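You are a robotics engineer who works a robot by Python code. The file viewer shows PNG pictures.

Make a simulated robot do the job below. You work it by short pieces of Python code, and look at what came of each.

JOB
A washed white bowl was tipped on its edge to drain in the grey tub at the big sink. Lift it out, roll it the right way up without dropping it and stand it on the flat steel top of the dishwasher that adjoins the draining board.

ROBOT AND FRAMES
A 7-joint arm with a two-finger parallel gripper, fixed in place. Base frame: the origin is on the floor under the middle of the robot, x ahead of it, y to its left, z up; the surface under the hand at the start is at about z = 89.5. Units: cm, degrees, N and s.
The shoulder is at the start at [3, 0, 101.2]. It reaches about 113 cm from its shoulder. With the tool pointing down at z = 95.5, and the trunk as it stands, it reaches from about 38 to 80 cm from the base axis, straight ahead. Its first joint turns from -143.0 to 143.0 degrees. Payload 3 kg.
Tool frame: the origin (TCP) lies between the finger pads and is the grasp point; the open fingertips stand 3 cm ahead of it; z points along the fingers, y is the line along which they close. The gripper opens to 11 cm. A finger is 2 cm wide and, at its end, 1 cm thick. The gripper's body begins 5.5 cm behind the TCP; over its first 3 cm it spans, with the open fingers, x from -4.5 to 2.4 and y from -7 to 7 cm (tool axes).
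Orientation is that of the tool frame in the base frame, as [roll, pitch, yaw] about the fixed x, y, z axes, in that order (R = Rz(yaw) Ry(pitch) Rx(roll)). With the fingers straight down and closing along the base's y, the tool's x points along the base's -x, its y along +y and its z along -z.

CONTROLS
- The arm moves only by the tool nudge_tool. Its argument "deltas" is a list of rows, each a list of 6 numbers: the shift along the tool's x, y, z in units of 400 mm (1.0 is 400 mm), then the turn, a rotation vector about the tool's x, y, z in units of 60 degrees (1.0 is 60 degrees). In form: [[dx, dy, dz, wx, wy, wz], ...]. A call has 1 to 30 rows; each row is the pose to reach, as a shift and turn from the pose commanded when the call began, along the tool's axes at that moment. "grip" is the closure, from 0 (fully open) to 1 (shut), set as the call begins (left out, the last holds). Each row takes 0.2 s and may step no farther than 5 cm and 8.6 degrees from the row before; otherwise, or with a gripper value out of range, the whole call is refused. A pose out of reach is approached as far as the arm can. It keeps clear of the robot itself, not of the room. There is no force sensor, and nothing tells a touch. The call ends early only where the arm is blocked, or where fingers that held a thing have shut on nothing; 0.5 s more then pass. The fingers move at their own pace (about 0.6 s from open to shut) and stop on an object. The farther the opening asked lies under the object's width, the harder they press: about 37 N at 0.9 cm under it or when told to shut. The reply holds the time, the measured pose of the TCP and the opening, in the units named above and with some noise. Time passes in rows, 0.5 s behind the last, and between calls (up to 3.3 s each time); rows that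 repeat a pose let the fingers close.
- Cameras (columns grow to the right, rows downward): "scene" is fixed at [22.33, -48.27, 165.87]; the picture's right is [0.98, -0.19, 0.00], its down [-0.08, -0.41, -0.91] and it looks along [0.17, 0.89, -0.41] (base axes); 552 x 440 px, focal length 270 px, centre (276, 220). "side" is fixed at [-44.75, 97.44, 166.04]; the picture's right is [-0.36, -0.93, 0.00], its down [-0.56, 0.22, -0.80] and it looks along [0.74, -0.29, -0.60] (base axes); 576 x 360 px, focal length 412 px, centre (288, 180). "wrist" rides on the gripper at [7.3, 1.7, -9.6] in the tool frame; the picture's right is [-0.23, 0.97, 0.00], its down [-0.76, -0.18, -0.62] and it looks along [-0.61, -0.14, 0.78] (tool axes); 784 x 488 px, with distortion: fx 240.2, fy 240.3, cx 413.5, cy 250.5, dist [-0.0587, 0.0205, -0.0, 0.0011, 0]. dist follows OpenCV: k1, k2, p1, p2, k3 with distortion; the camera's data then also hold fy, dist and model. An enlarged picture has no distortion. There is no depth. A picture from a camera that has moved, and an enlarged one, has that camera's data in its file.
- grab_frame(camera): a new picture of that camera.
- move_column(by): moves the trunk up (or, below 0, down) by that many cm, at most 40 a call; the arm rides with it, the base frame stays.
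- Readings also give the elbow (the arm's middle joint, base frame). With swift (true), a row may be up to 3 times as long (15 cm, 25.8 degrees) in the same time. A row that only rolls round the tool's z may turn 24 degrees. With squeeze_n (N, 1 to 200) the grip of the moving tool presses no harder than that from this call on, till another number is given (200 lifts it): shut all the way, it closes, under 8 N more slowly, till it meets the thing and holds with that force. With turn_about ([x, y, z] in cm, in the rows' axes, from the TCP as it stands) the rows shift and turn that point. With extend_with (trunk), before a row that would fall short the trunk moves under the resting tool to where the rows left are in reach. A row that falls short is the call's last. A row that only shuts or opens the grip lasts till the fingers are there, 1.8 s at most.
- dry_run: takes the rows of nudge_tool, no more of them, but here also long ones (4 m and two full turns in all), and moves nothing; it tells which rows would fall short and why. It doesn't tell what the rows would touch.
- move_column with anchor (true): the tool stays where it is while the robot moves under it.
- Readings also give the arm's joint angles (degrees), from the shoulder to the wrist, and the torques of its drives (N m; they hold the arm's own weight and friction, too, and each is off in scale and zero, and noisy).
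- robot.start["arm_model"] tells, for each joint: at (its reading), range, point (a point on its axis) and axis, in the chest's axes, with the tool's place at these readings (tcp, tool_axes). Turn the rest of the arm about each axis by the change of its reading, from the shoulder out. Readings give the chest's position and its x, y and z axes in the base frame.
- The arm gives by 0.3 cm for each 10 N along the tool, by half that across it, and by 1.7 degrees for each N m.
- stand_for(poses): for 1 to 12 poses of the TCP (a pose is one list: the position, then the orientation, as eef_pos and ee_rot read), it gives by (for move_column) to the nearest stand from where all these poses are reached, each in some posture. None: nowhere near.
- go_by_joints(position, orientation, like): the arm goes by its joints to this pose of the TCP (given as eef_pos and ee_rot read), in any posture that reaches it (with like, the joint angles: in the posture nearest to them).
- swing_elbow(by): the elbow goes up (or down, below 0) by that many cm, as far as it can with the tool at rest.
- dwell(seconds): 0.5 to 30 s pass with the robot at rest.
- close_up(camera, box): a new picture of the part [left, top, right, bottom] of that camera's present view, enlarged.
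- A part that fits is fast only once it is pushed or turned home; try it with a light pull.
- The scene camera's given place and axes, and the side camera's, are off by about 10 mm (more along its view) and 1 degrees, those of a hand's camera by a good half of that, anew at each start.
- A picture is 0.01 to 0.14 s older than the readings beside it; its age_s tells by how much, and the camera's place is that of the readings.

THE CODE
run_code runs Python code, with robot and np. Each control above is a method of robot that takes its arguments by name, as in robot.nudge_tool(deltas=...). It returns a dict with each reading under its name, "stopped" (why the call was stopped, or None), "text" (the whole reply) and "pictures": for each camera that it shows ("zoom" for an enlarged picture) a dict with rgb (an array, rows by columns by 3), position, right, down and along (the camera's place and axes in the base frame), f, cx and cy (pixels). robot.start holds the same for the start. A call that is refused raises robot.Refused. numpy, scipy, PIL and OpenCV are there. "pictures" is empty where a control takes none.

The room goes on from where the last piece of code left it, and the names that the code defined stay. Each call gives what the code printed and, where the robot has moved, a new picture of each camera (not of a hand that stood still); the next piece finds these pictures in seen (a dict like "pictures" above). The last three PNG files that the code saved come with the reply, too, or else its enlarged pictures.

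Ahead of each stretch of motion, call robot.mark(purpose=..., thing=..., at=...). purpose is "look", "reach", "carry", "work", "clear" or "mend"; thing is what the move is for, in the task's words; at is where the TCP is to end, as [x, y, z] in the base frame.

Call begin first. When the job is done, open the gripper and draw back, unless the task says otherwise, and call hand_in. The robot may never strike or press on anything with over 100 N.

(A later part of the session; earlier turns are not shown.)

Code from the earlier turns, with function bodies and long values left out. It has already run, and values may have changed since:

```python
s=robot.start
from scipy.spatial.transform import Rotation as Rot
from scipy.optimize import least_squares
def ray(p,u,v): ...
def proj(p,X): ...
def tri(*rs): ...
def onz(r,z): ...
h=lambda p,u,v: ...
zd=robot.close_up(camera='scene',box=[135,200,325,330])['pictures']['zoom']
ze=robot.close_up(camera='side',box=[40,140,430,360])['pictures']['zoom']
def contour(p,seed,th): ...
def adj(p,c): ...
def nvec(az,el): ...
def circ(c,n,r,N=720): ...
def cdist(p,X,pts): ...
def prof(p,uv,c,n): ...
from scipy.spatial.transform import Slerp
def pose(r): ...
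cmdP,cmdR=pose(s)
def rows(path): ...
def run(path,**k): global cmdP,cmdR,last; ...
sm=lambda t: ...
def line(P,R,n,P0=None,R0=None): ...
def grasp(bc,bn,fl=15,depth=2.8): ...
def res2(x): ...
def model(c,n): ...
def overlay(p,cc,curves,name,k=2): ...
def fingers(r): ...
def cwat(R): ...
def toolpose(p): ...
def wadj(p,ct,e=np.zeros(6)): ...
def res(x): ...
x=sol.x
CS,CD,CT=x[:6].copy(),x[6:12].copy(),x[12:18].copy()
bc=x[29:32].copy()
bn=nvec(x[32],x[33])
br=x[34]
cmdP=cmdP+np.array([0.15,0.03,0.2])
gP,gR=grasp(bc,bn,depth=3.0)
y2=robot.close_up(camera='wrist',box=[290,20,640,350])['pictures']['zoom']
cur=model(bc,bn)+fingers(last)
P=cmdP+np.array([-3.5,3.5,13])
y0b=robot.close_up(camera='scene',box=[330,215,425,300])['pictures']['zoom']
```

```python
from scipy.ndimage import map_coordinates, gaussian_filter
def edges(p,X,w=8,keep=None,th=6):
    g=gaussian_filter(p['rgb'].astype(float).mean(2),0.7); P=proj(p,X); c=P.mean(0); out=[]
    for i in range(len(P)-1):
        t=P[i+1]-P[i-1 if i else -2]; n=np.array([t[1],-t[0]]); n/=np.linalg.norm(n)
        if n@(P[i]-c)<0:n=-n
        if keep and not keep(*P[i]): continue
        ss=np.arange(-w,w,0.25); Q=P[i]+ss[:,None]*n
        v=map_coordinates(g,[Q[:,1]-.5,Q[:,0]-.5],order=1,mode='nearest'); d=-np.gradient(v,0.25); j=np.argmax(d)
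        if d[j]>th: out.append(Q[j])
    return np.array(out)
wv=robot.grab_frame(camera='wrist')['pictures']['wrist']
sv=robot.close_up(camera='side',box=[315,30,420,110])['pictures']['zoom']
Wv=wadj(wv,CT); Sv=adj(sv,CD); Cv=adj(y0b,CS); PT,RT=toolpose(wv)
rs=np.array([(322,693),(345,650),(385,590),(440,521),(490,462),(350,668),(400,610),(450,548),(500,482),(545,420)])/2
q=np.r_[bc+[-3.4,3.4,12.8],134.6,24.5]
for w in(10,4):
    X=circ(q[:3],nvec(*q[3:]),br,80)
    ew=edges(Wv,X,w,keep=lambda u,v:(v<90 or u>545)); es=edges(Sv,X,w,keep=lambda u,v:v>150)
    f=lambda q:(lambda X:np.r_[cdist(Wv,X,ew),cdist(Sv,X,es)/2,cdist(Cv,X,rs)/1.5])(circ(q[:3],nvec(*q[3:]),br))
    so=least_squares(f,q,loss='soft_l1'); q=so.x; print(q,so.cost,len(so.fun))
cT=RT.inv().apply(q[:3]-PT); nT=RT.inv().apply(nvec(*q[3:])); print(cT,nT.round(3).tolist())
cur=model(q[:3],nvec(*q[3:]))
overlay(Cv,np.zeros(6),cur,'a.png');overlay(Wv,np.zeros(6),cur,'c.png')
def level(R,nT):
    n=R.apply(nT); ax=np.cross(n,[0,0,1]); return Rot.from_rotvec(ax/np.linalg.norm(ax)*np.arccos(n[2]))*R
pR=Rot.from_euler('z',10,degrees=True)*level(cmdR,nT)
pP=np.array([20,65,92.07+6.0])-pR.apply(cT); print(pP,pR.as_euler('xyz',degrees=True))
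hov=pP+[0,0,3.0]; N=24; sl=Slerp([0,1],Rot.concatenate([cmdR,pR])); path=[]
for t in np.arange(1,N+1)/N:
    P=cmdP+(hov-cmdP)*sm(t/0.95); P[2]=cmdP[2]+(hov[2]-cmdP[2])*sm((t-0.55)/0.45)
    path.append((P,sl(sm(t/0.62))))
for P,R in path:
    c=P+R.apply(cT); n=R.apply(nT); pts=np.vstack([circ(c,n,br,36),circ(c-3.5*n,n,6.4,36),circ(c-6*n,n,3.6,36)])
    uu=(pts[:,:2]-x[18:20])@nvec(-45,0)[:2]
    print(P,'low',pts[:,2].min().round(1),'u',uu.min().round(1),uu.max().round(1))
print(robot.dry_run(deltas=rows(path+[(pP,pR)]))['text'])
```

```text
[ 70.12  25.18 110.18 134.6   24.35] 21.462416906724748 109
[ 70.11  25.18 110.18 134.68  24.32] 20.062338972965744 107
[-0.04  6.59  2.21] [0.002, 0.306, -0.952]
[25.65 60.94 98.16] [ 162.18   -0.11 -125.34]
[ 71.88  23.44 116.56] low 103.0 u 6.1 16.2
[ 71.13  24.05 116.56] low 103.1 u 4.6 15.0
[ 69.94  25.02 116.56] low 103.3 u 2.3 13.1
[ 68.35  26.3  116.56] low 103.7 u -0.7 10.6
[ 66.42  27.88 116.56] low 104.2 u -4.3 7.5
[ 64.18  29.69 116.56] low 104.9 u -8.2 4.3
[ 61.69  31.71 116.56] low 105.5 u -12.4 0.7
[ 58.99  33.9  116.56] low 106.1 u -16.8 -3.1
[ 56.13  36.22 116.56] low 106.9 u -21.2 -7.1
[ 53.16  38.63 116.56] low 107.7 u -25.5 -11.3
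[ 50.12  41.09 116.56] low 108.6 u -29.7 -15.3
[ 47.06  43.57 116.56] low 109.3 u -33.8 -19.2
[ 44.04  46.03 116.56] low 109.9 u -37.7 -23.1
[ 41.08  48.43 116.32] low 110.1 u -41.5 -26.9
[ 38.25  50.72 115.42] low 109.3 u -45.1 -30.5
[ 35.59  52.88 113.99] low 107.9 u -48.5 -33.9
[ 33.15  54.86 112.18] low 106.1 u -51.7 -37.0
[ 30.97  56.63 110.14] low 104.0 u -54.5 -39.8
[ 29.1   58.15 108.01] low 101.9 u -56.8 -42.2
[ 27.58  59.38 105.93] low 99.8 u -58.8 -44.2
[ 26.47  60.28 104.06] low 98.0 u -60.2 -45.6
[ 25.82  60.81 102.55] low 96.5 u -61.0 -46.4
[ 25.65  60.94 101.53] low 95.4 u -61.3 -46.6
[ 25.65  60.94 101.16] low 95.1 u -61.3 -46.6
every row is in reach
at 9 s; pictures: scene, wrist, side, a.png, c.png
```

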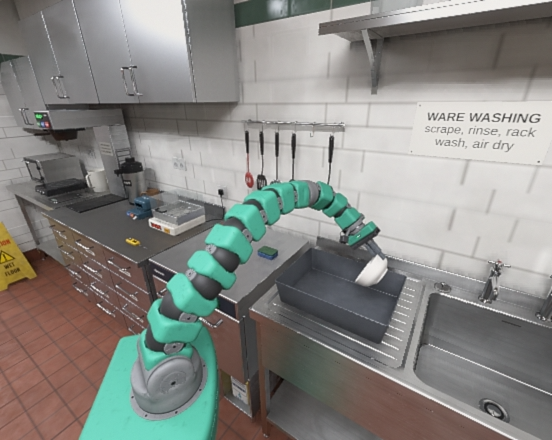

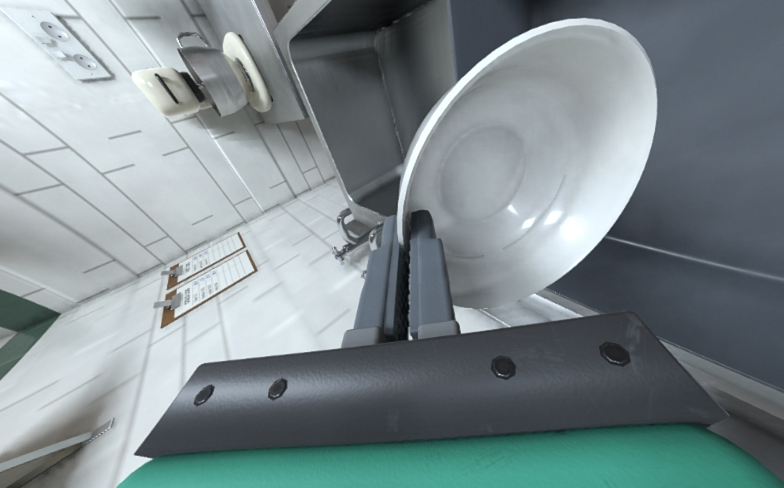

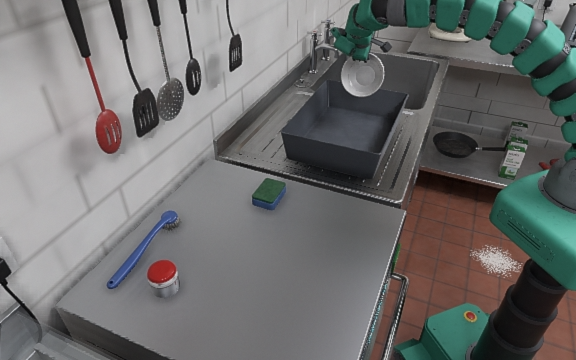

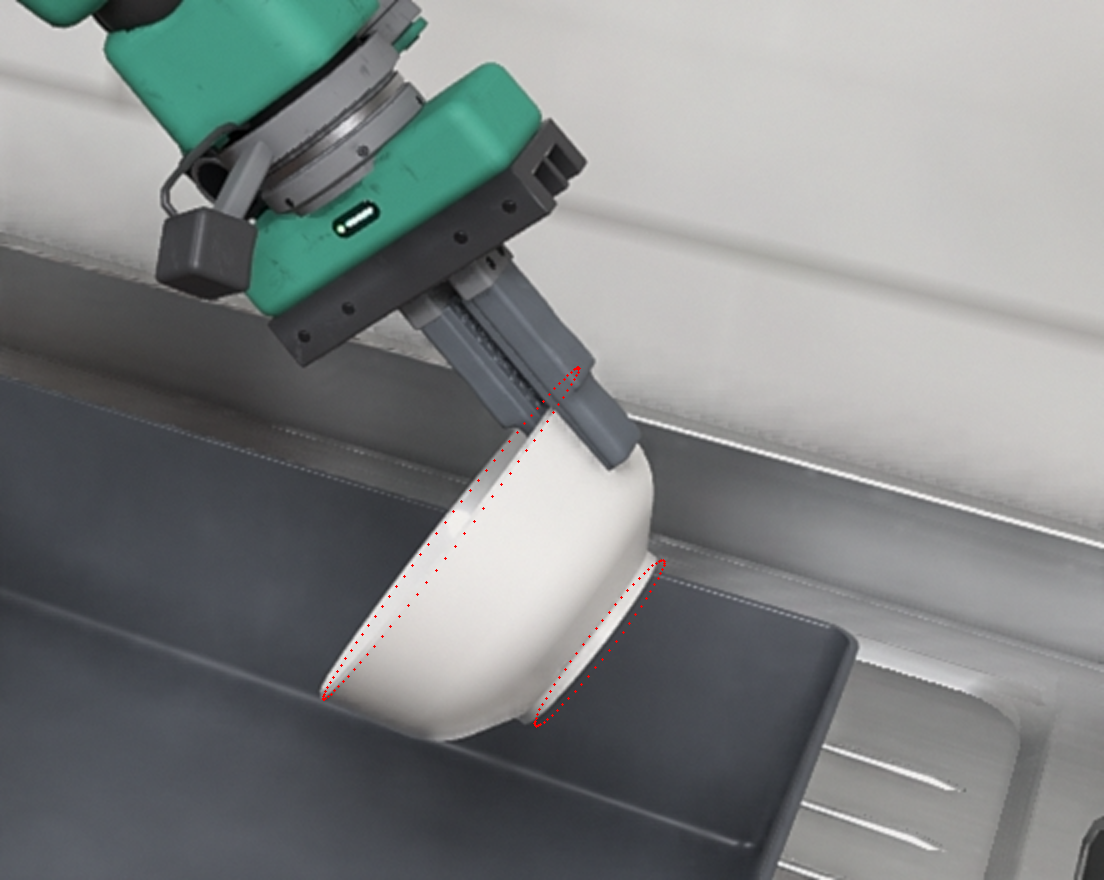

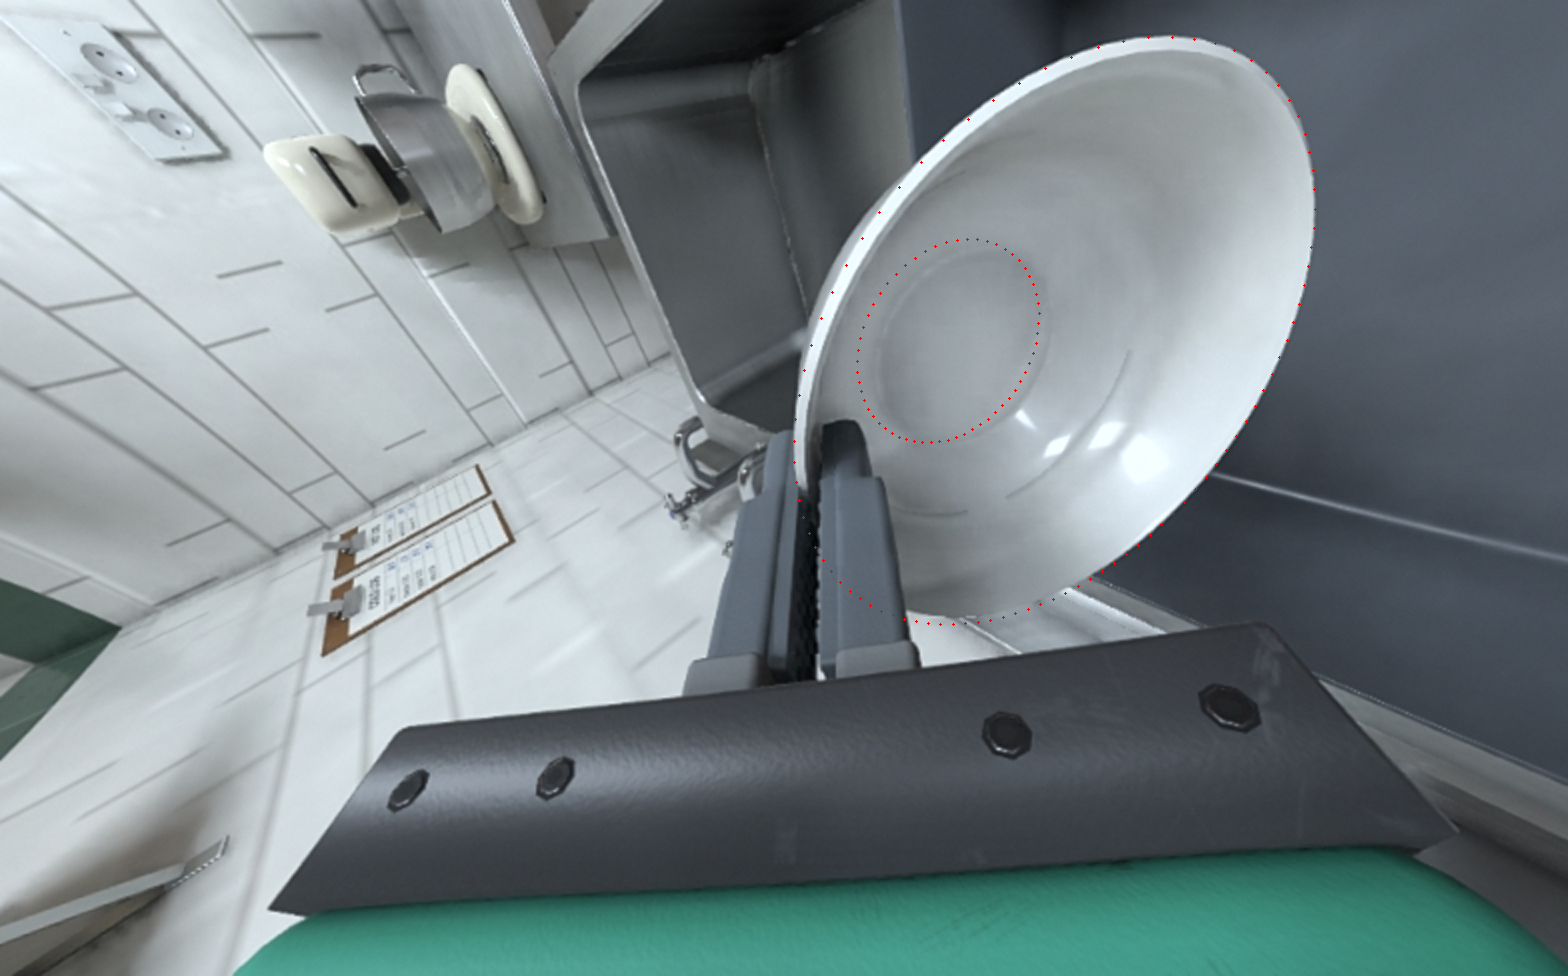

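```python
robot.mark(purpose='carry',thing='white bowl',at=[float(v) for v in pP])
run(path)
wv=robot.grab_frame(camera='wrist')['pictures']['wrist']; PT,RT=toolpose(wv)
c=PT+RT.apply(cT); n=RT.apply(nT); print(PT,c,n)
def zoomat(cam,X,hw,hh):
    u,v=proj(s['pictures'][cam],X)[0]
    return robot.close_up(camera=cam,box=[int(u-hw),int(v-hh),int(u+hw),int(v+hh)])['pictures']['zoom']
sv=zoomat('side',c-[0,0,2],70,44); cv_=zoomat('scene',c-[0,0,2],46,37)
cur=model(c,n)
overlay(sv,CD,cur,'a.png');overlay(cv_,CS,cur,'b.png');overlay(wadj(wv,CT),np.zeros(6),cur,'c.png')
```

```text
time: 13.6
eef_pos: [25.4, 60.87, 101.25]
ee_rot: [162.4, -0.2, -125.4]
opening: 0.37
joint angles: [-63.7, 17.1, 1.1, 16.6, 18.5, 20.4, -1.4]
joint torques: [-0.6, -29.55, -0.31, -6.8, 1.2, -0.28, -0.08]
elbow: [23.54, 38.89, 137.97]
joints allow a turn about the tool's z of: [170.0, -170.0]
trunk travel left (down, up): [-39.0, 10.0]
chest position: [0.1, -0.06, 109.51]
chest axes: [[1.0, 0.0, -0.0004], [0.0, 1.0, -0.0002], [0.0004, 0.0002, 1.0]]
stopped None err [-0.25 -0.07  0.09] [-0.21 -0.13 -0.06]
[ 25.43  60.88 101.27] [ 19.78  64.94 101.16] [-0.  0.  1.]
at 14 s; pictures: scene, wrist, side, a.png, b.png, c.png
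```

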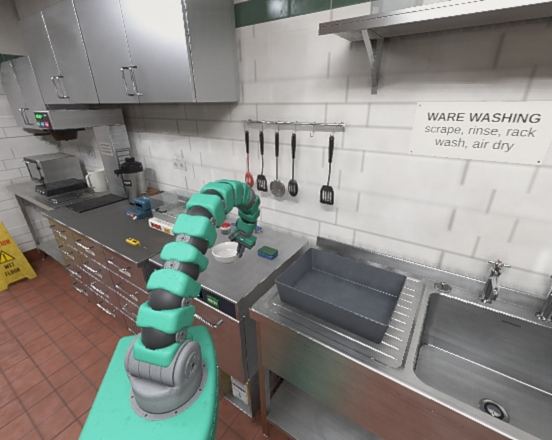

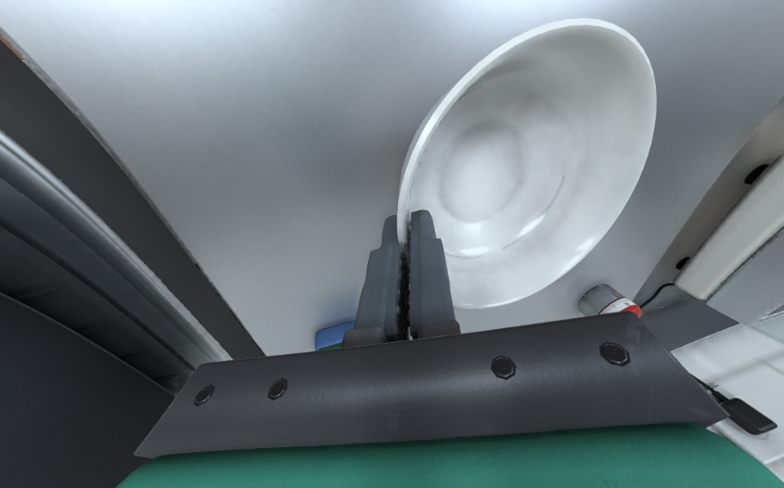

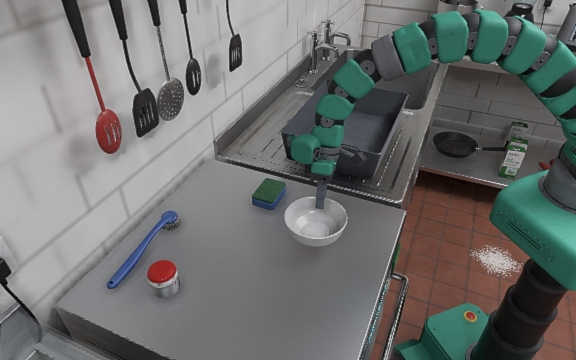

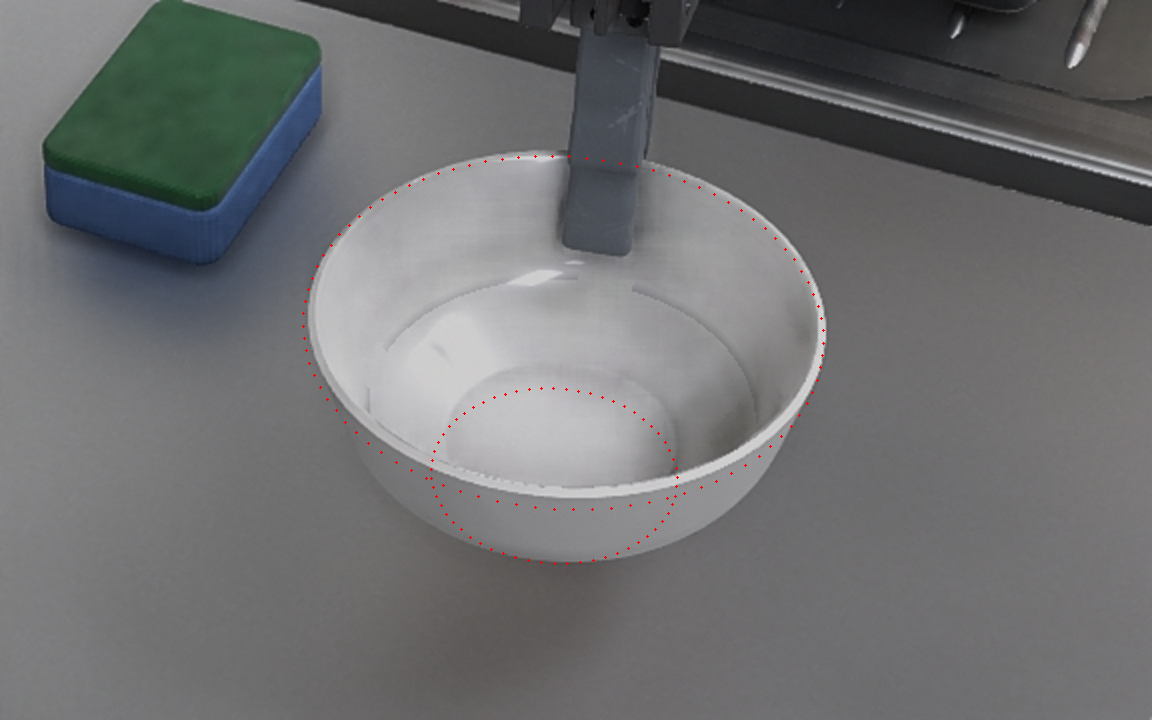

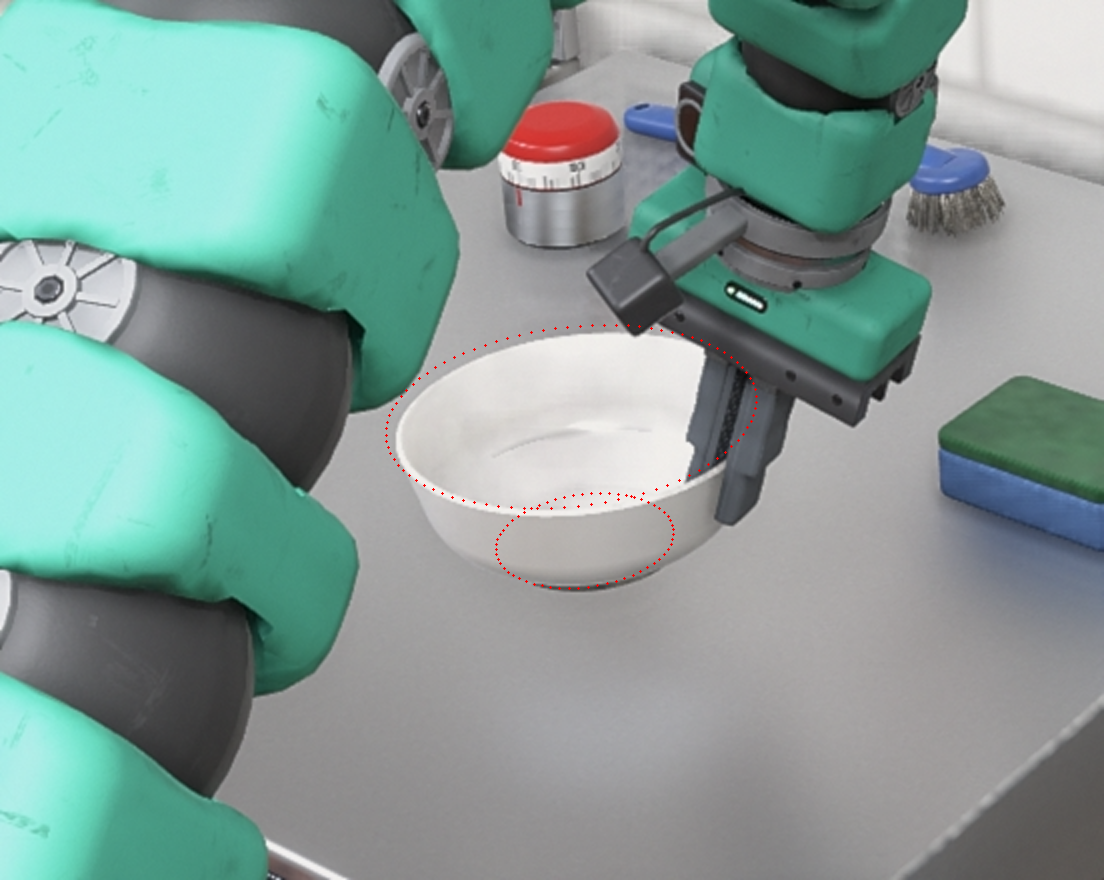

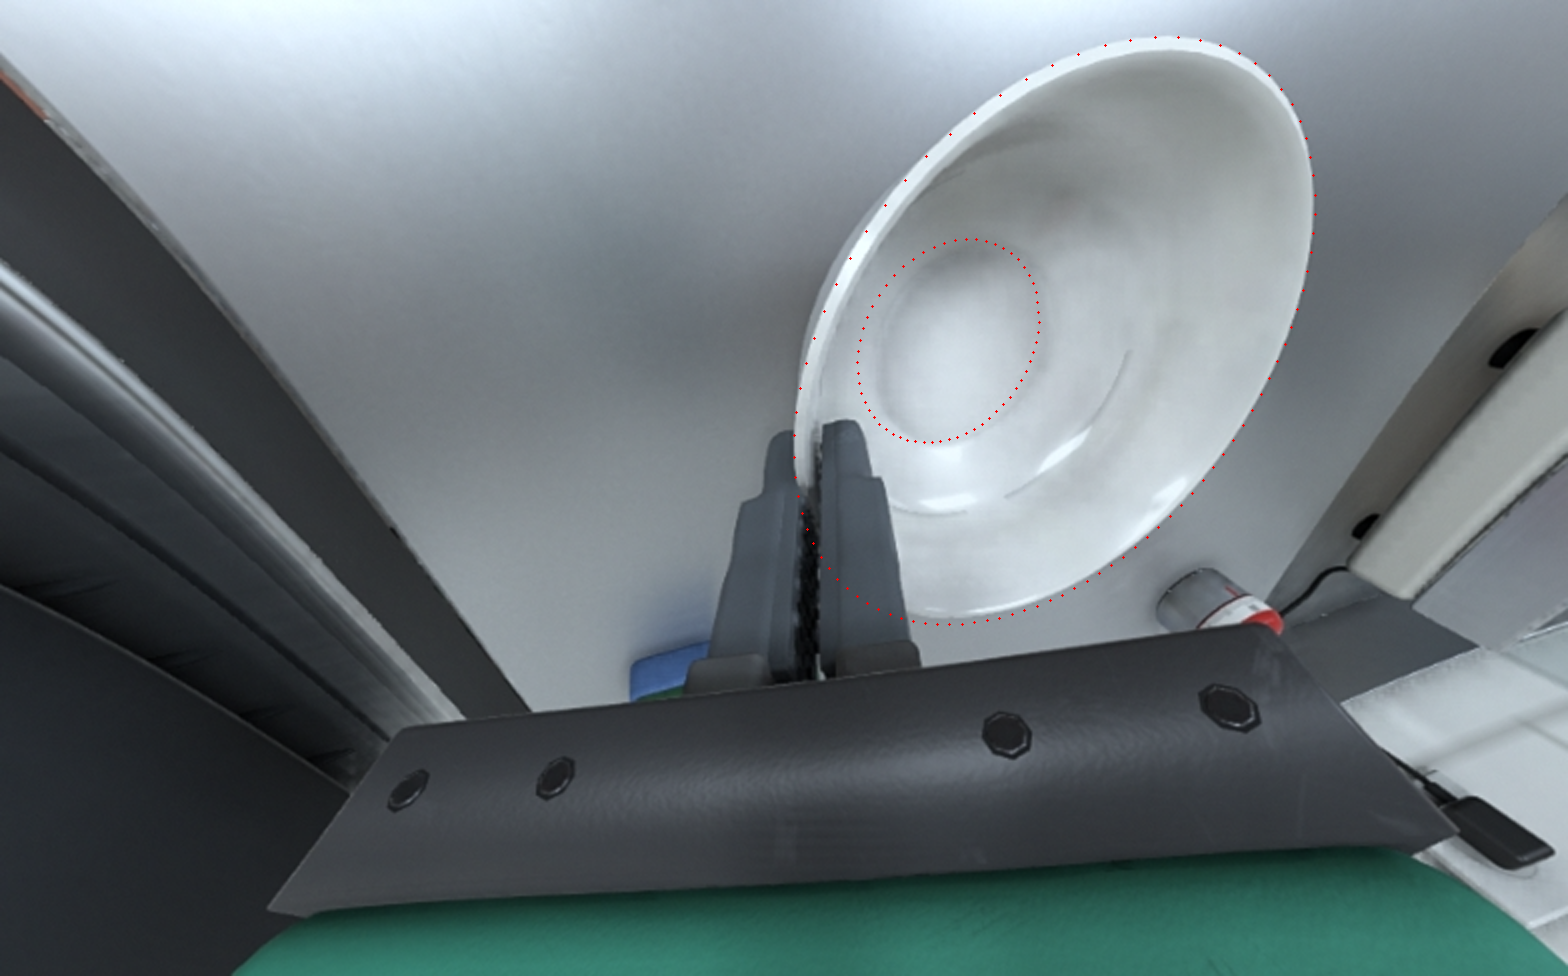

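```python
Sv=adj(sv,CD);Cv=adj(cv_,CS)
q=np.r_[c+[0.3,-0.3,0],0,0,7.28]
un=lambda a,b:np.array([a,b,1])/np.linalg.norm([a,b,1])
for w in(7,3):
    X=circ(q[:3],un(*q[3:5]),q[5],80)
    es=edges(Sv,X,w,keep=lambda u,v:not(275<u<335 and v<120)); ec=edges(Cv,X,w,keep=lambda u,v:u<300 or(v>235 and u<350),th=3)
    so=least_squares(lambda q:(lambda X:np.r_[cdist(Sv,X,es),cdist(Cv,X,ec)])(circ(q[:3],un(*q[3:5]),q[5])),q,loss='soft_l1'); q=so.x; print(q,np.degrees(q[3:5]),so.cost,len(so.fun))
D,E=adj(zd,CS),adj(ze,CD)
print(tri(h(D,594,658),h(E,1081,279)),tri(h(D,1011,299),h(E,500,126)),tri(h(Cv,628,48),h(E,46,560)))
print('sponge',tri(h(Cv,940,496),h(Sv,212,263)))
print('timer top',tri(h(Cv,561,125),h(E,360,455)))
print('timer base',onz(h(Cv,563,247),92),onz(h(wadj(wv,CT),1176,580),92))
C2=adj(y0b,CS)
print([prof(C2,uv,np.array([70.11,25.18,110.18]),nvec(134.68,24.32)) for uv in [(657,562),(529,723),(321,692)]])
# dishwasher's right edge: wrist against side
Wv=wadj(wv,CT); u_=nvec(-45,0)
for z in(91.5,92,92.5): print(z,[round(onz(h(Wv,*uv),z)@u_,2) for uv in[(100,172),(300,418),(520,698)]],[round(onz(h(Sv,*uv),z)@u_,2) for uv in[(660,100),(1150,224)]],[round(onz(h(Cv,*uv),z)@u_,2) for uv in[(900,872),(1100,699)]])
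```

```text
[ 20.23  64.59 100.97   0.01   0.01   7.34] [0.46 0.33] 57.36458395517365 124
[ 20.24  64.58 100.95   0.01   0.01   7.34] [0.38 0.34] 15.794919108654675 123
(array([22.37, 36.63, 92.13]), array([0.04, 0.04])) (array([66.03, 80.48, 91.94]), array([0.03, 0.03])) (array([ 23.73, 122.94,  91.8 ]), array([0.15, 0.15]))
sponge (array([35.11, 70.1 , 92.27]), array([0.13, 0.13]))
timer top (array([ 19.88, 100.36,  97.65]), array([0.06, 0.06]))
timer base [19.49 98.   92.  ] [19.02 98.9  92.  ]
[(np.float64(3.43), np.float64(-5.88)), (np.float64(3.66), np.float64(-5.81)), (np.float64(7.19), np.float64(0.18))]
91.5 [np.float64(-10.43), np.float64(-10.17), np.float64(-10.3)] [np.float64(-9.61), np.float64(-9.24)] [np.float64(-10.82), np.float64(-10.87)]
92 [np.float64(-10.77), np.float64(-10.51), np.float64(-10.64)] [np.float64(-10.21), np.float64(-9.85)] [np.float64(-10.41), np.float64(-10.46)]
92.5 [np.float64(-11.1), np.float64(-10.86), np.float64(-10.98)] [np.float64(-10.82), np.float64(-10.46)] [np.float64(-10.0), np.float64(-10.04)]
at 14 s; pictures: none, as the robot has not moved
```

```python
P=cmdP+[0,0,-3.15]
robot.mark(purpose='carry',thing='white bowl',at=[float(v) for v in P])
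run(line(P,cmdR,6))
sv2=zoomat('side',c-[0,0,4],70,44); cv2_=zoomat('scene',c-[0,0,4],46,37)
cur=model(q[:3]-[0,0,3.0],np.array([0,0,1.]))
overlay(sv2,CD,cur,'a.png');overlay(cv2_,CS,cur,'b.png')
```

```text
time: 15.1
eef_pos: [25.54, 60.8, 97.99]
ee_rot: [162.1, 0.0, -125.4]
opening: 0.37
joint angles: [-64.0, 17.9, 1.6, 17.0, 19.1, 19.1, -3.4]
joint torques: [0.54, -21.24, -1.24, 0.68, 0.65, -0.32, -0.02]
elbow: [24.08, 39.56, 136.02]
joints allow a turn about the tool's z of: [170.0, -170.0]
trunk travel left (down, up): [-39.0, 10.0]
chest position: [0.08, -0.08, 109.52]
chest axes: [[1.0, 0.0, -0.0003], [0.0, 1.0, 0.0], [0.0003, 0.0, 1.0]]
stopped None err [-0.11 -0.14 -0.02] [ 0.13  0.   -0.06]
at 15 s; pictures: scene, wrist, side, a.png, b.png
```

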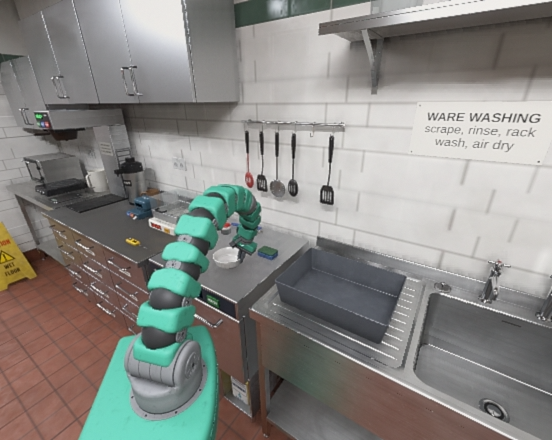

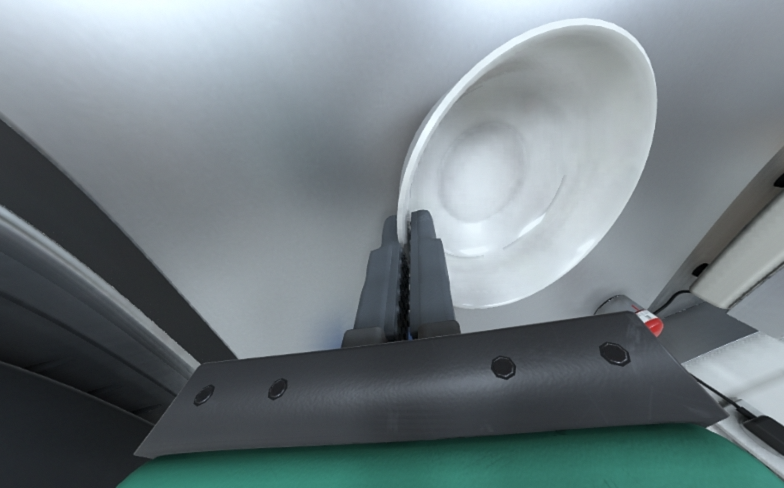

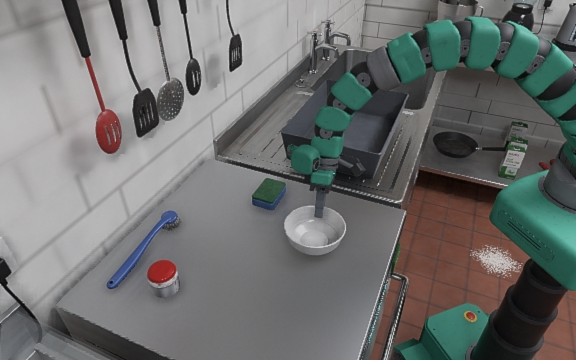

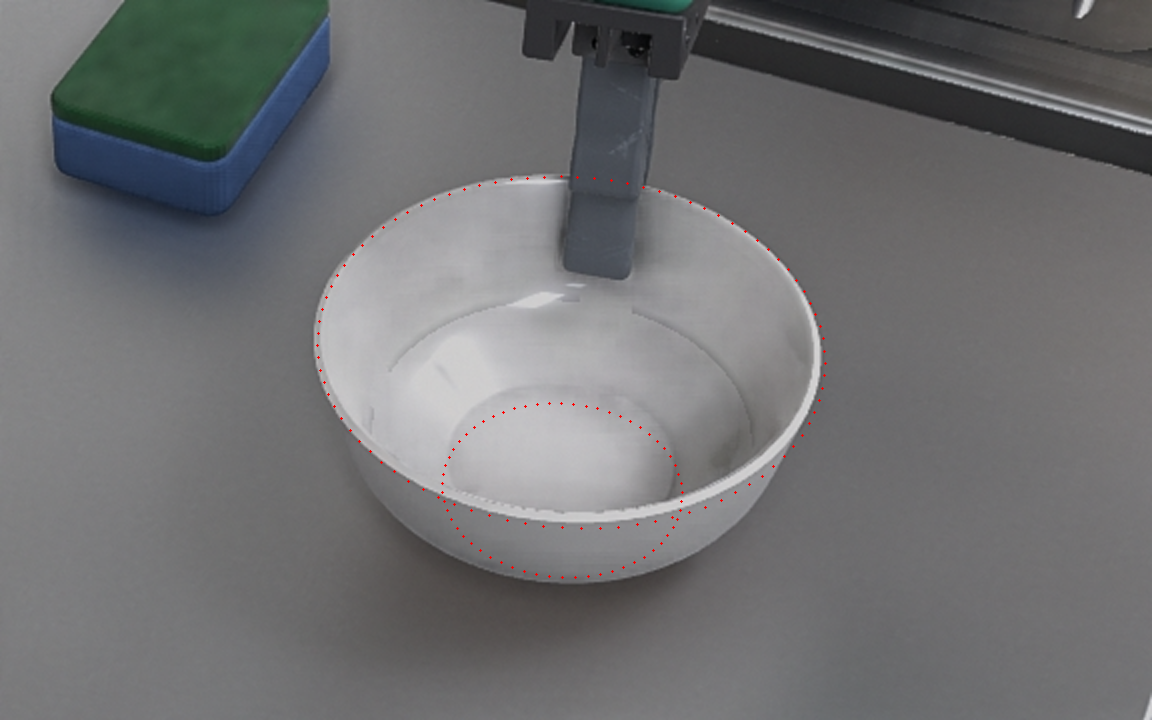

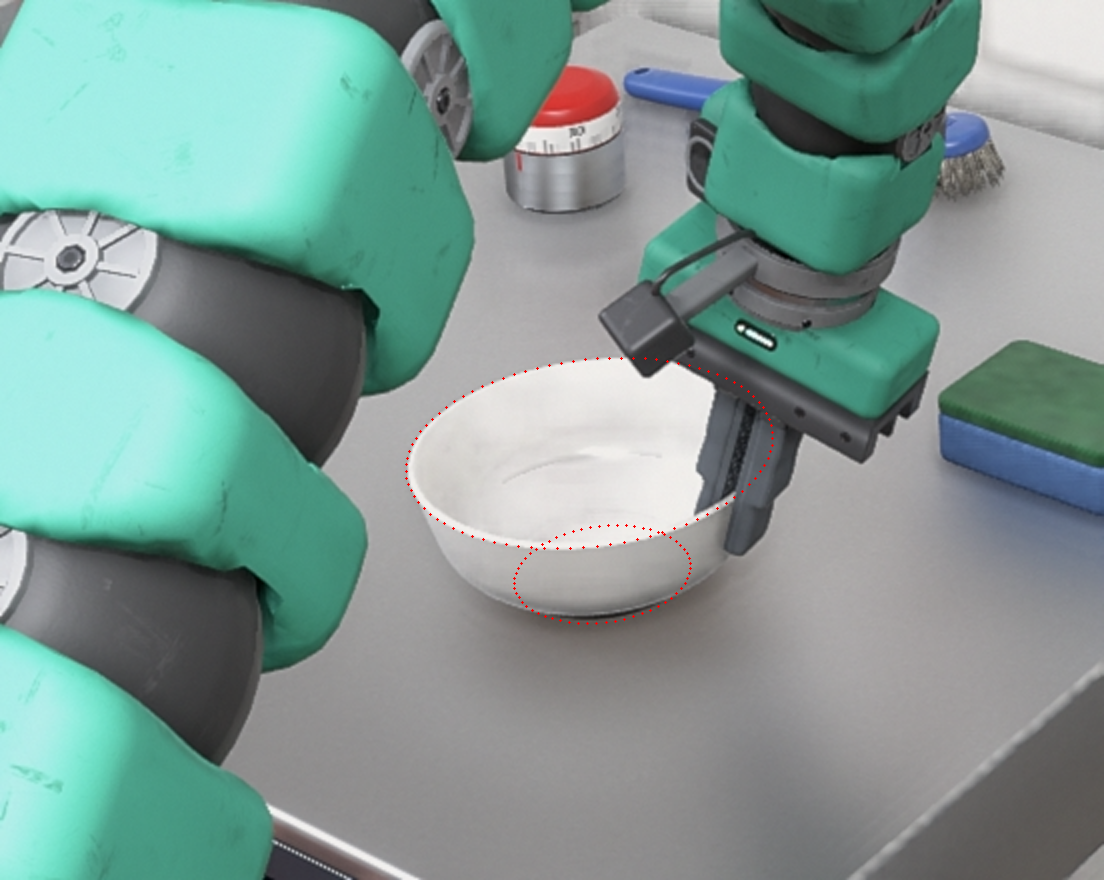

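```python
P=cmdP-cmdR.apply([0,0,17])
robot.mark(purpose='clear',thing='white bowl',at=[float(v) for v in P])
run([(cmdP,cmdR)],grip=0.0)
if last['opening']>3:
    run(line(P,cmdR,8))
sv2=zoomat('side',c-[0,0,4],70,44); cv2_=zoomat('scene',c-[0,0,4],46,37)
Sv=adj(sv2,CD);Cv=adj(cv2_,CS); q2=q-[0,0,3,0,0,0]
for w in(7,3):
    X=circ(q2[:3],un(*q2[3:5]),q2[5],80)
    es=edges(Sv,X,w); ec=edges(Cv,X,w,th=3)
    q2=least_squares(lambda q:(lambda X:np.r_[cdist(Sv,X,es),cdist(Cv,X,ec)])(circ(q[:3],un(*q[3:5]),q[5])),q2,loss='soft_l1').x
print('rim',q2,'tilt',np.degrees(q2[3:5]))
overlay(sv2,CD,[],'a.png',1);overlay(cv2_,CS,[],'b.png',1)
```

```text
time: 16.3
eef_pos: [25.41, 60.83, 98.05]
ee_rot: [162.1, 0.0, -125.4]
opening: 10.94
joint angles: [-64.1, 18.0, 1.6, 17.0, 19.1, 19.2, -3.4]
joint torques: [0.53, -23.64, -0.67, -2.28, 0.75, -0.08, -0.05]
elbow: [24.08, 39.56, 136.02]
joints allow a turn about the tool's z of: [170.0, -170.0]
trunk travel left (down, up): [-39.0, 10.0]
chest position: [0.09, -0.07, 109.51]
chest axes: [[1.0, 0.0, -0.0004], [0.0, 1.0, -0.0001], [0.0004, 0.0001, 1.0]]
stopped None err [-0.24 -0.11  0.04] [ 0.13  0.   -0.06]
time: 18.4
eef_pos: [29.88, 57.93, 114.19]
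ee_rot: [162.1, 0.0, -125.4]
opening: 10.94
joint angles: [-58.8, 14.6, 1.1, 13.8, 16.5, 26.8, -0.1]
joint torques: [0.06, -23.14, -0.76, -3.41, 0.97, -0.1, -0.05]
elbow: [24.85, 34.05, 145.19]
joints allow a turn about the tool's z of: [170.0, -170.0]
trunk travel left (down, up): [-39.0, 10.0]
chest position: [0.09, -0.06, 109.51]
chest axes: [[1.0, 0.0, -0.0004], [0.0, 1.0, -0.0002], [0.0004, 0.0002, 1.0]]
stopped None err [-0.03 -0.03 -0.  ] [ 0.13  0.   -0.06]
rim [20.34 64.55 97.9  -0.    0.    7.32] tilt [-0.03  0.06]
at 18 s; pictures: scene, wrist, side, a.png, b.png
```

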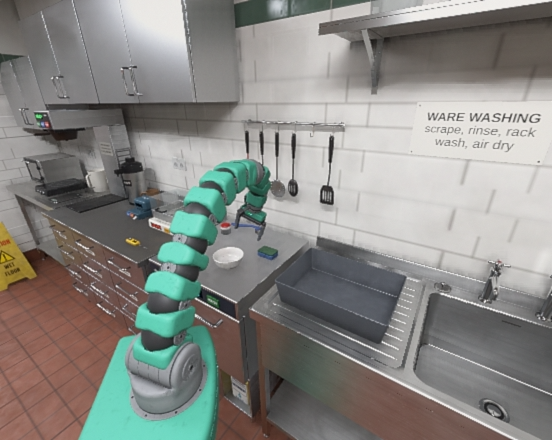

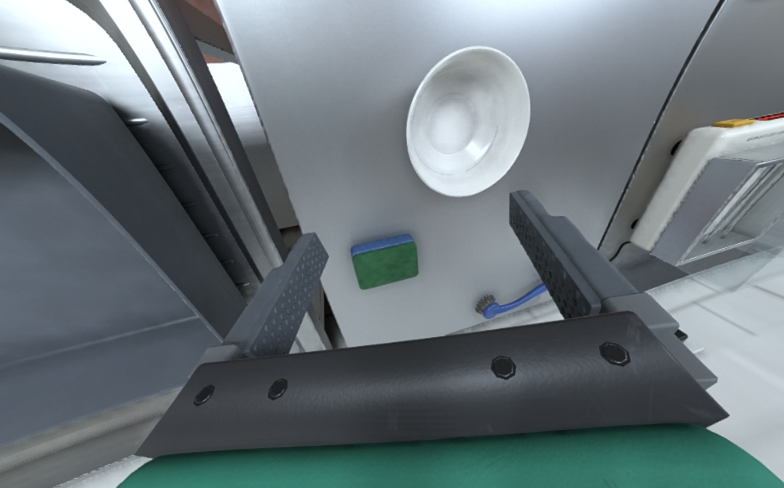

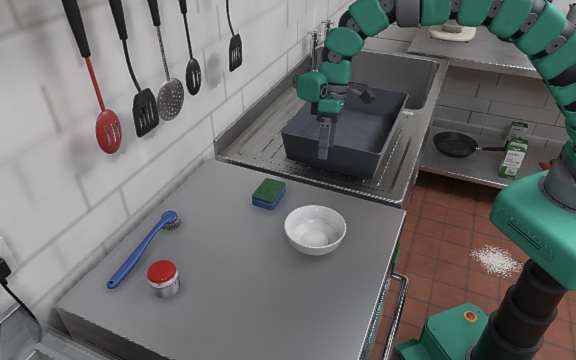

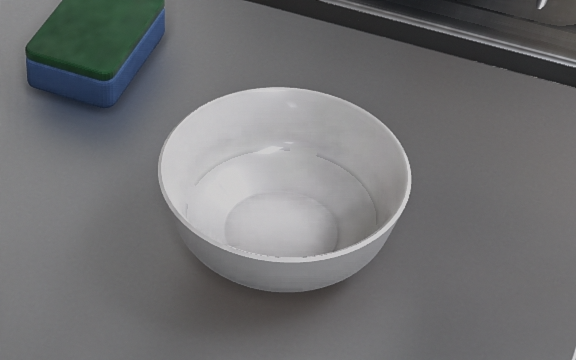

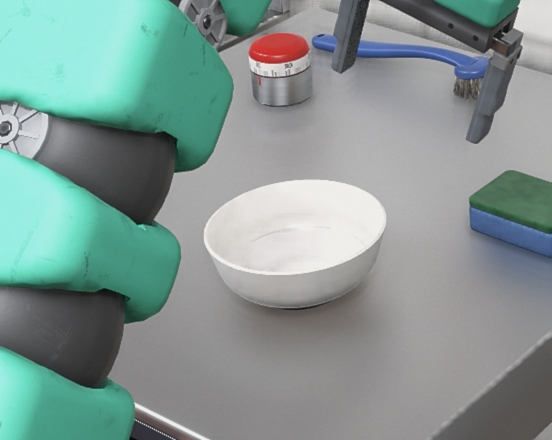

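Request:
hand_in()

```text
Handed in.
```

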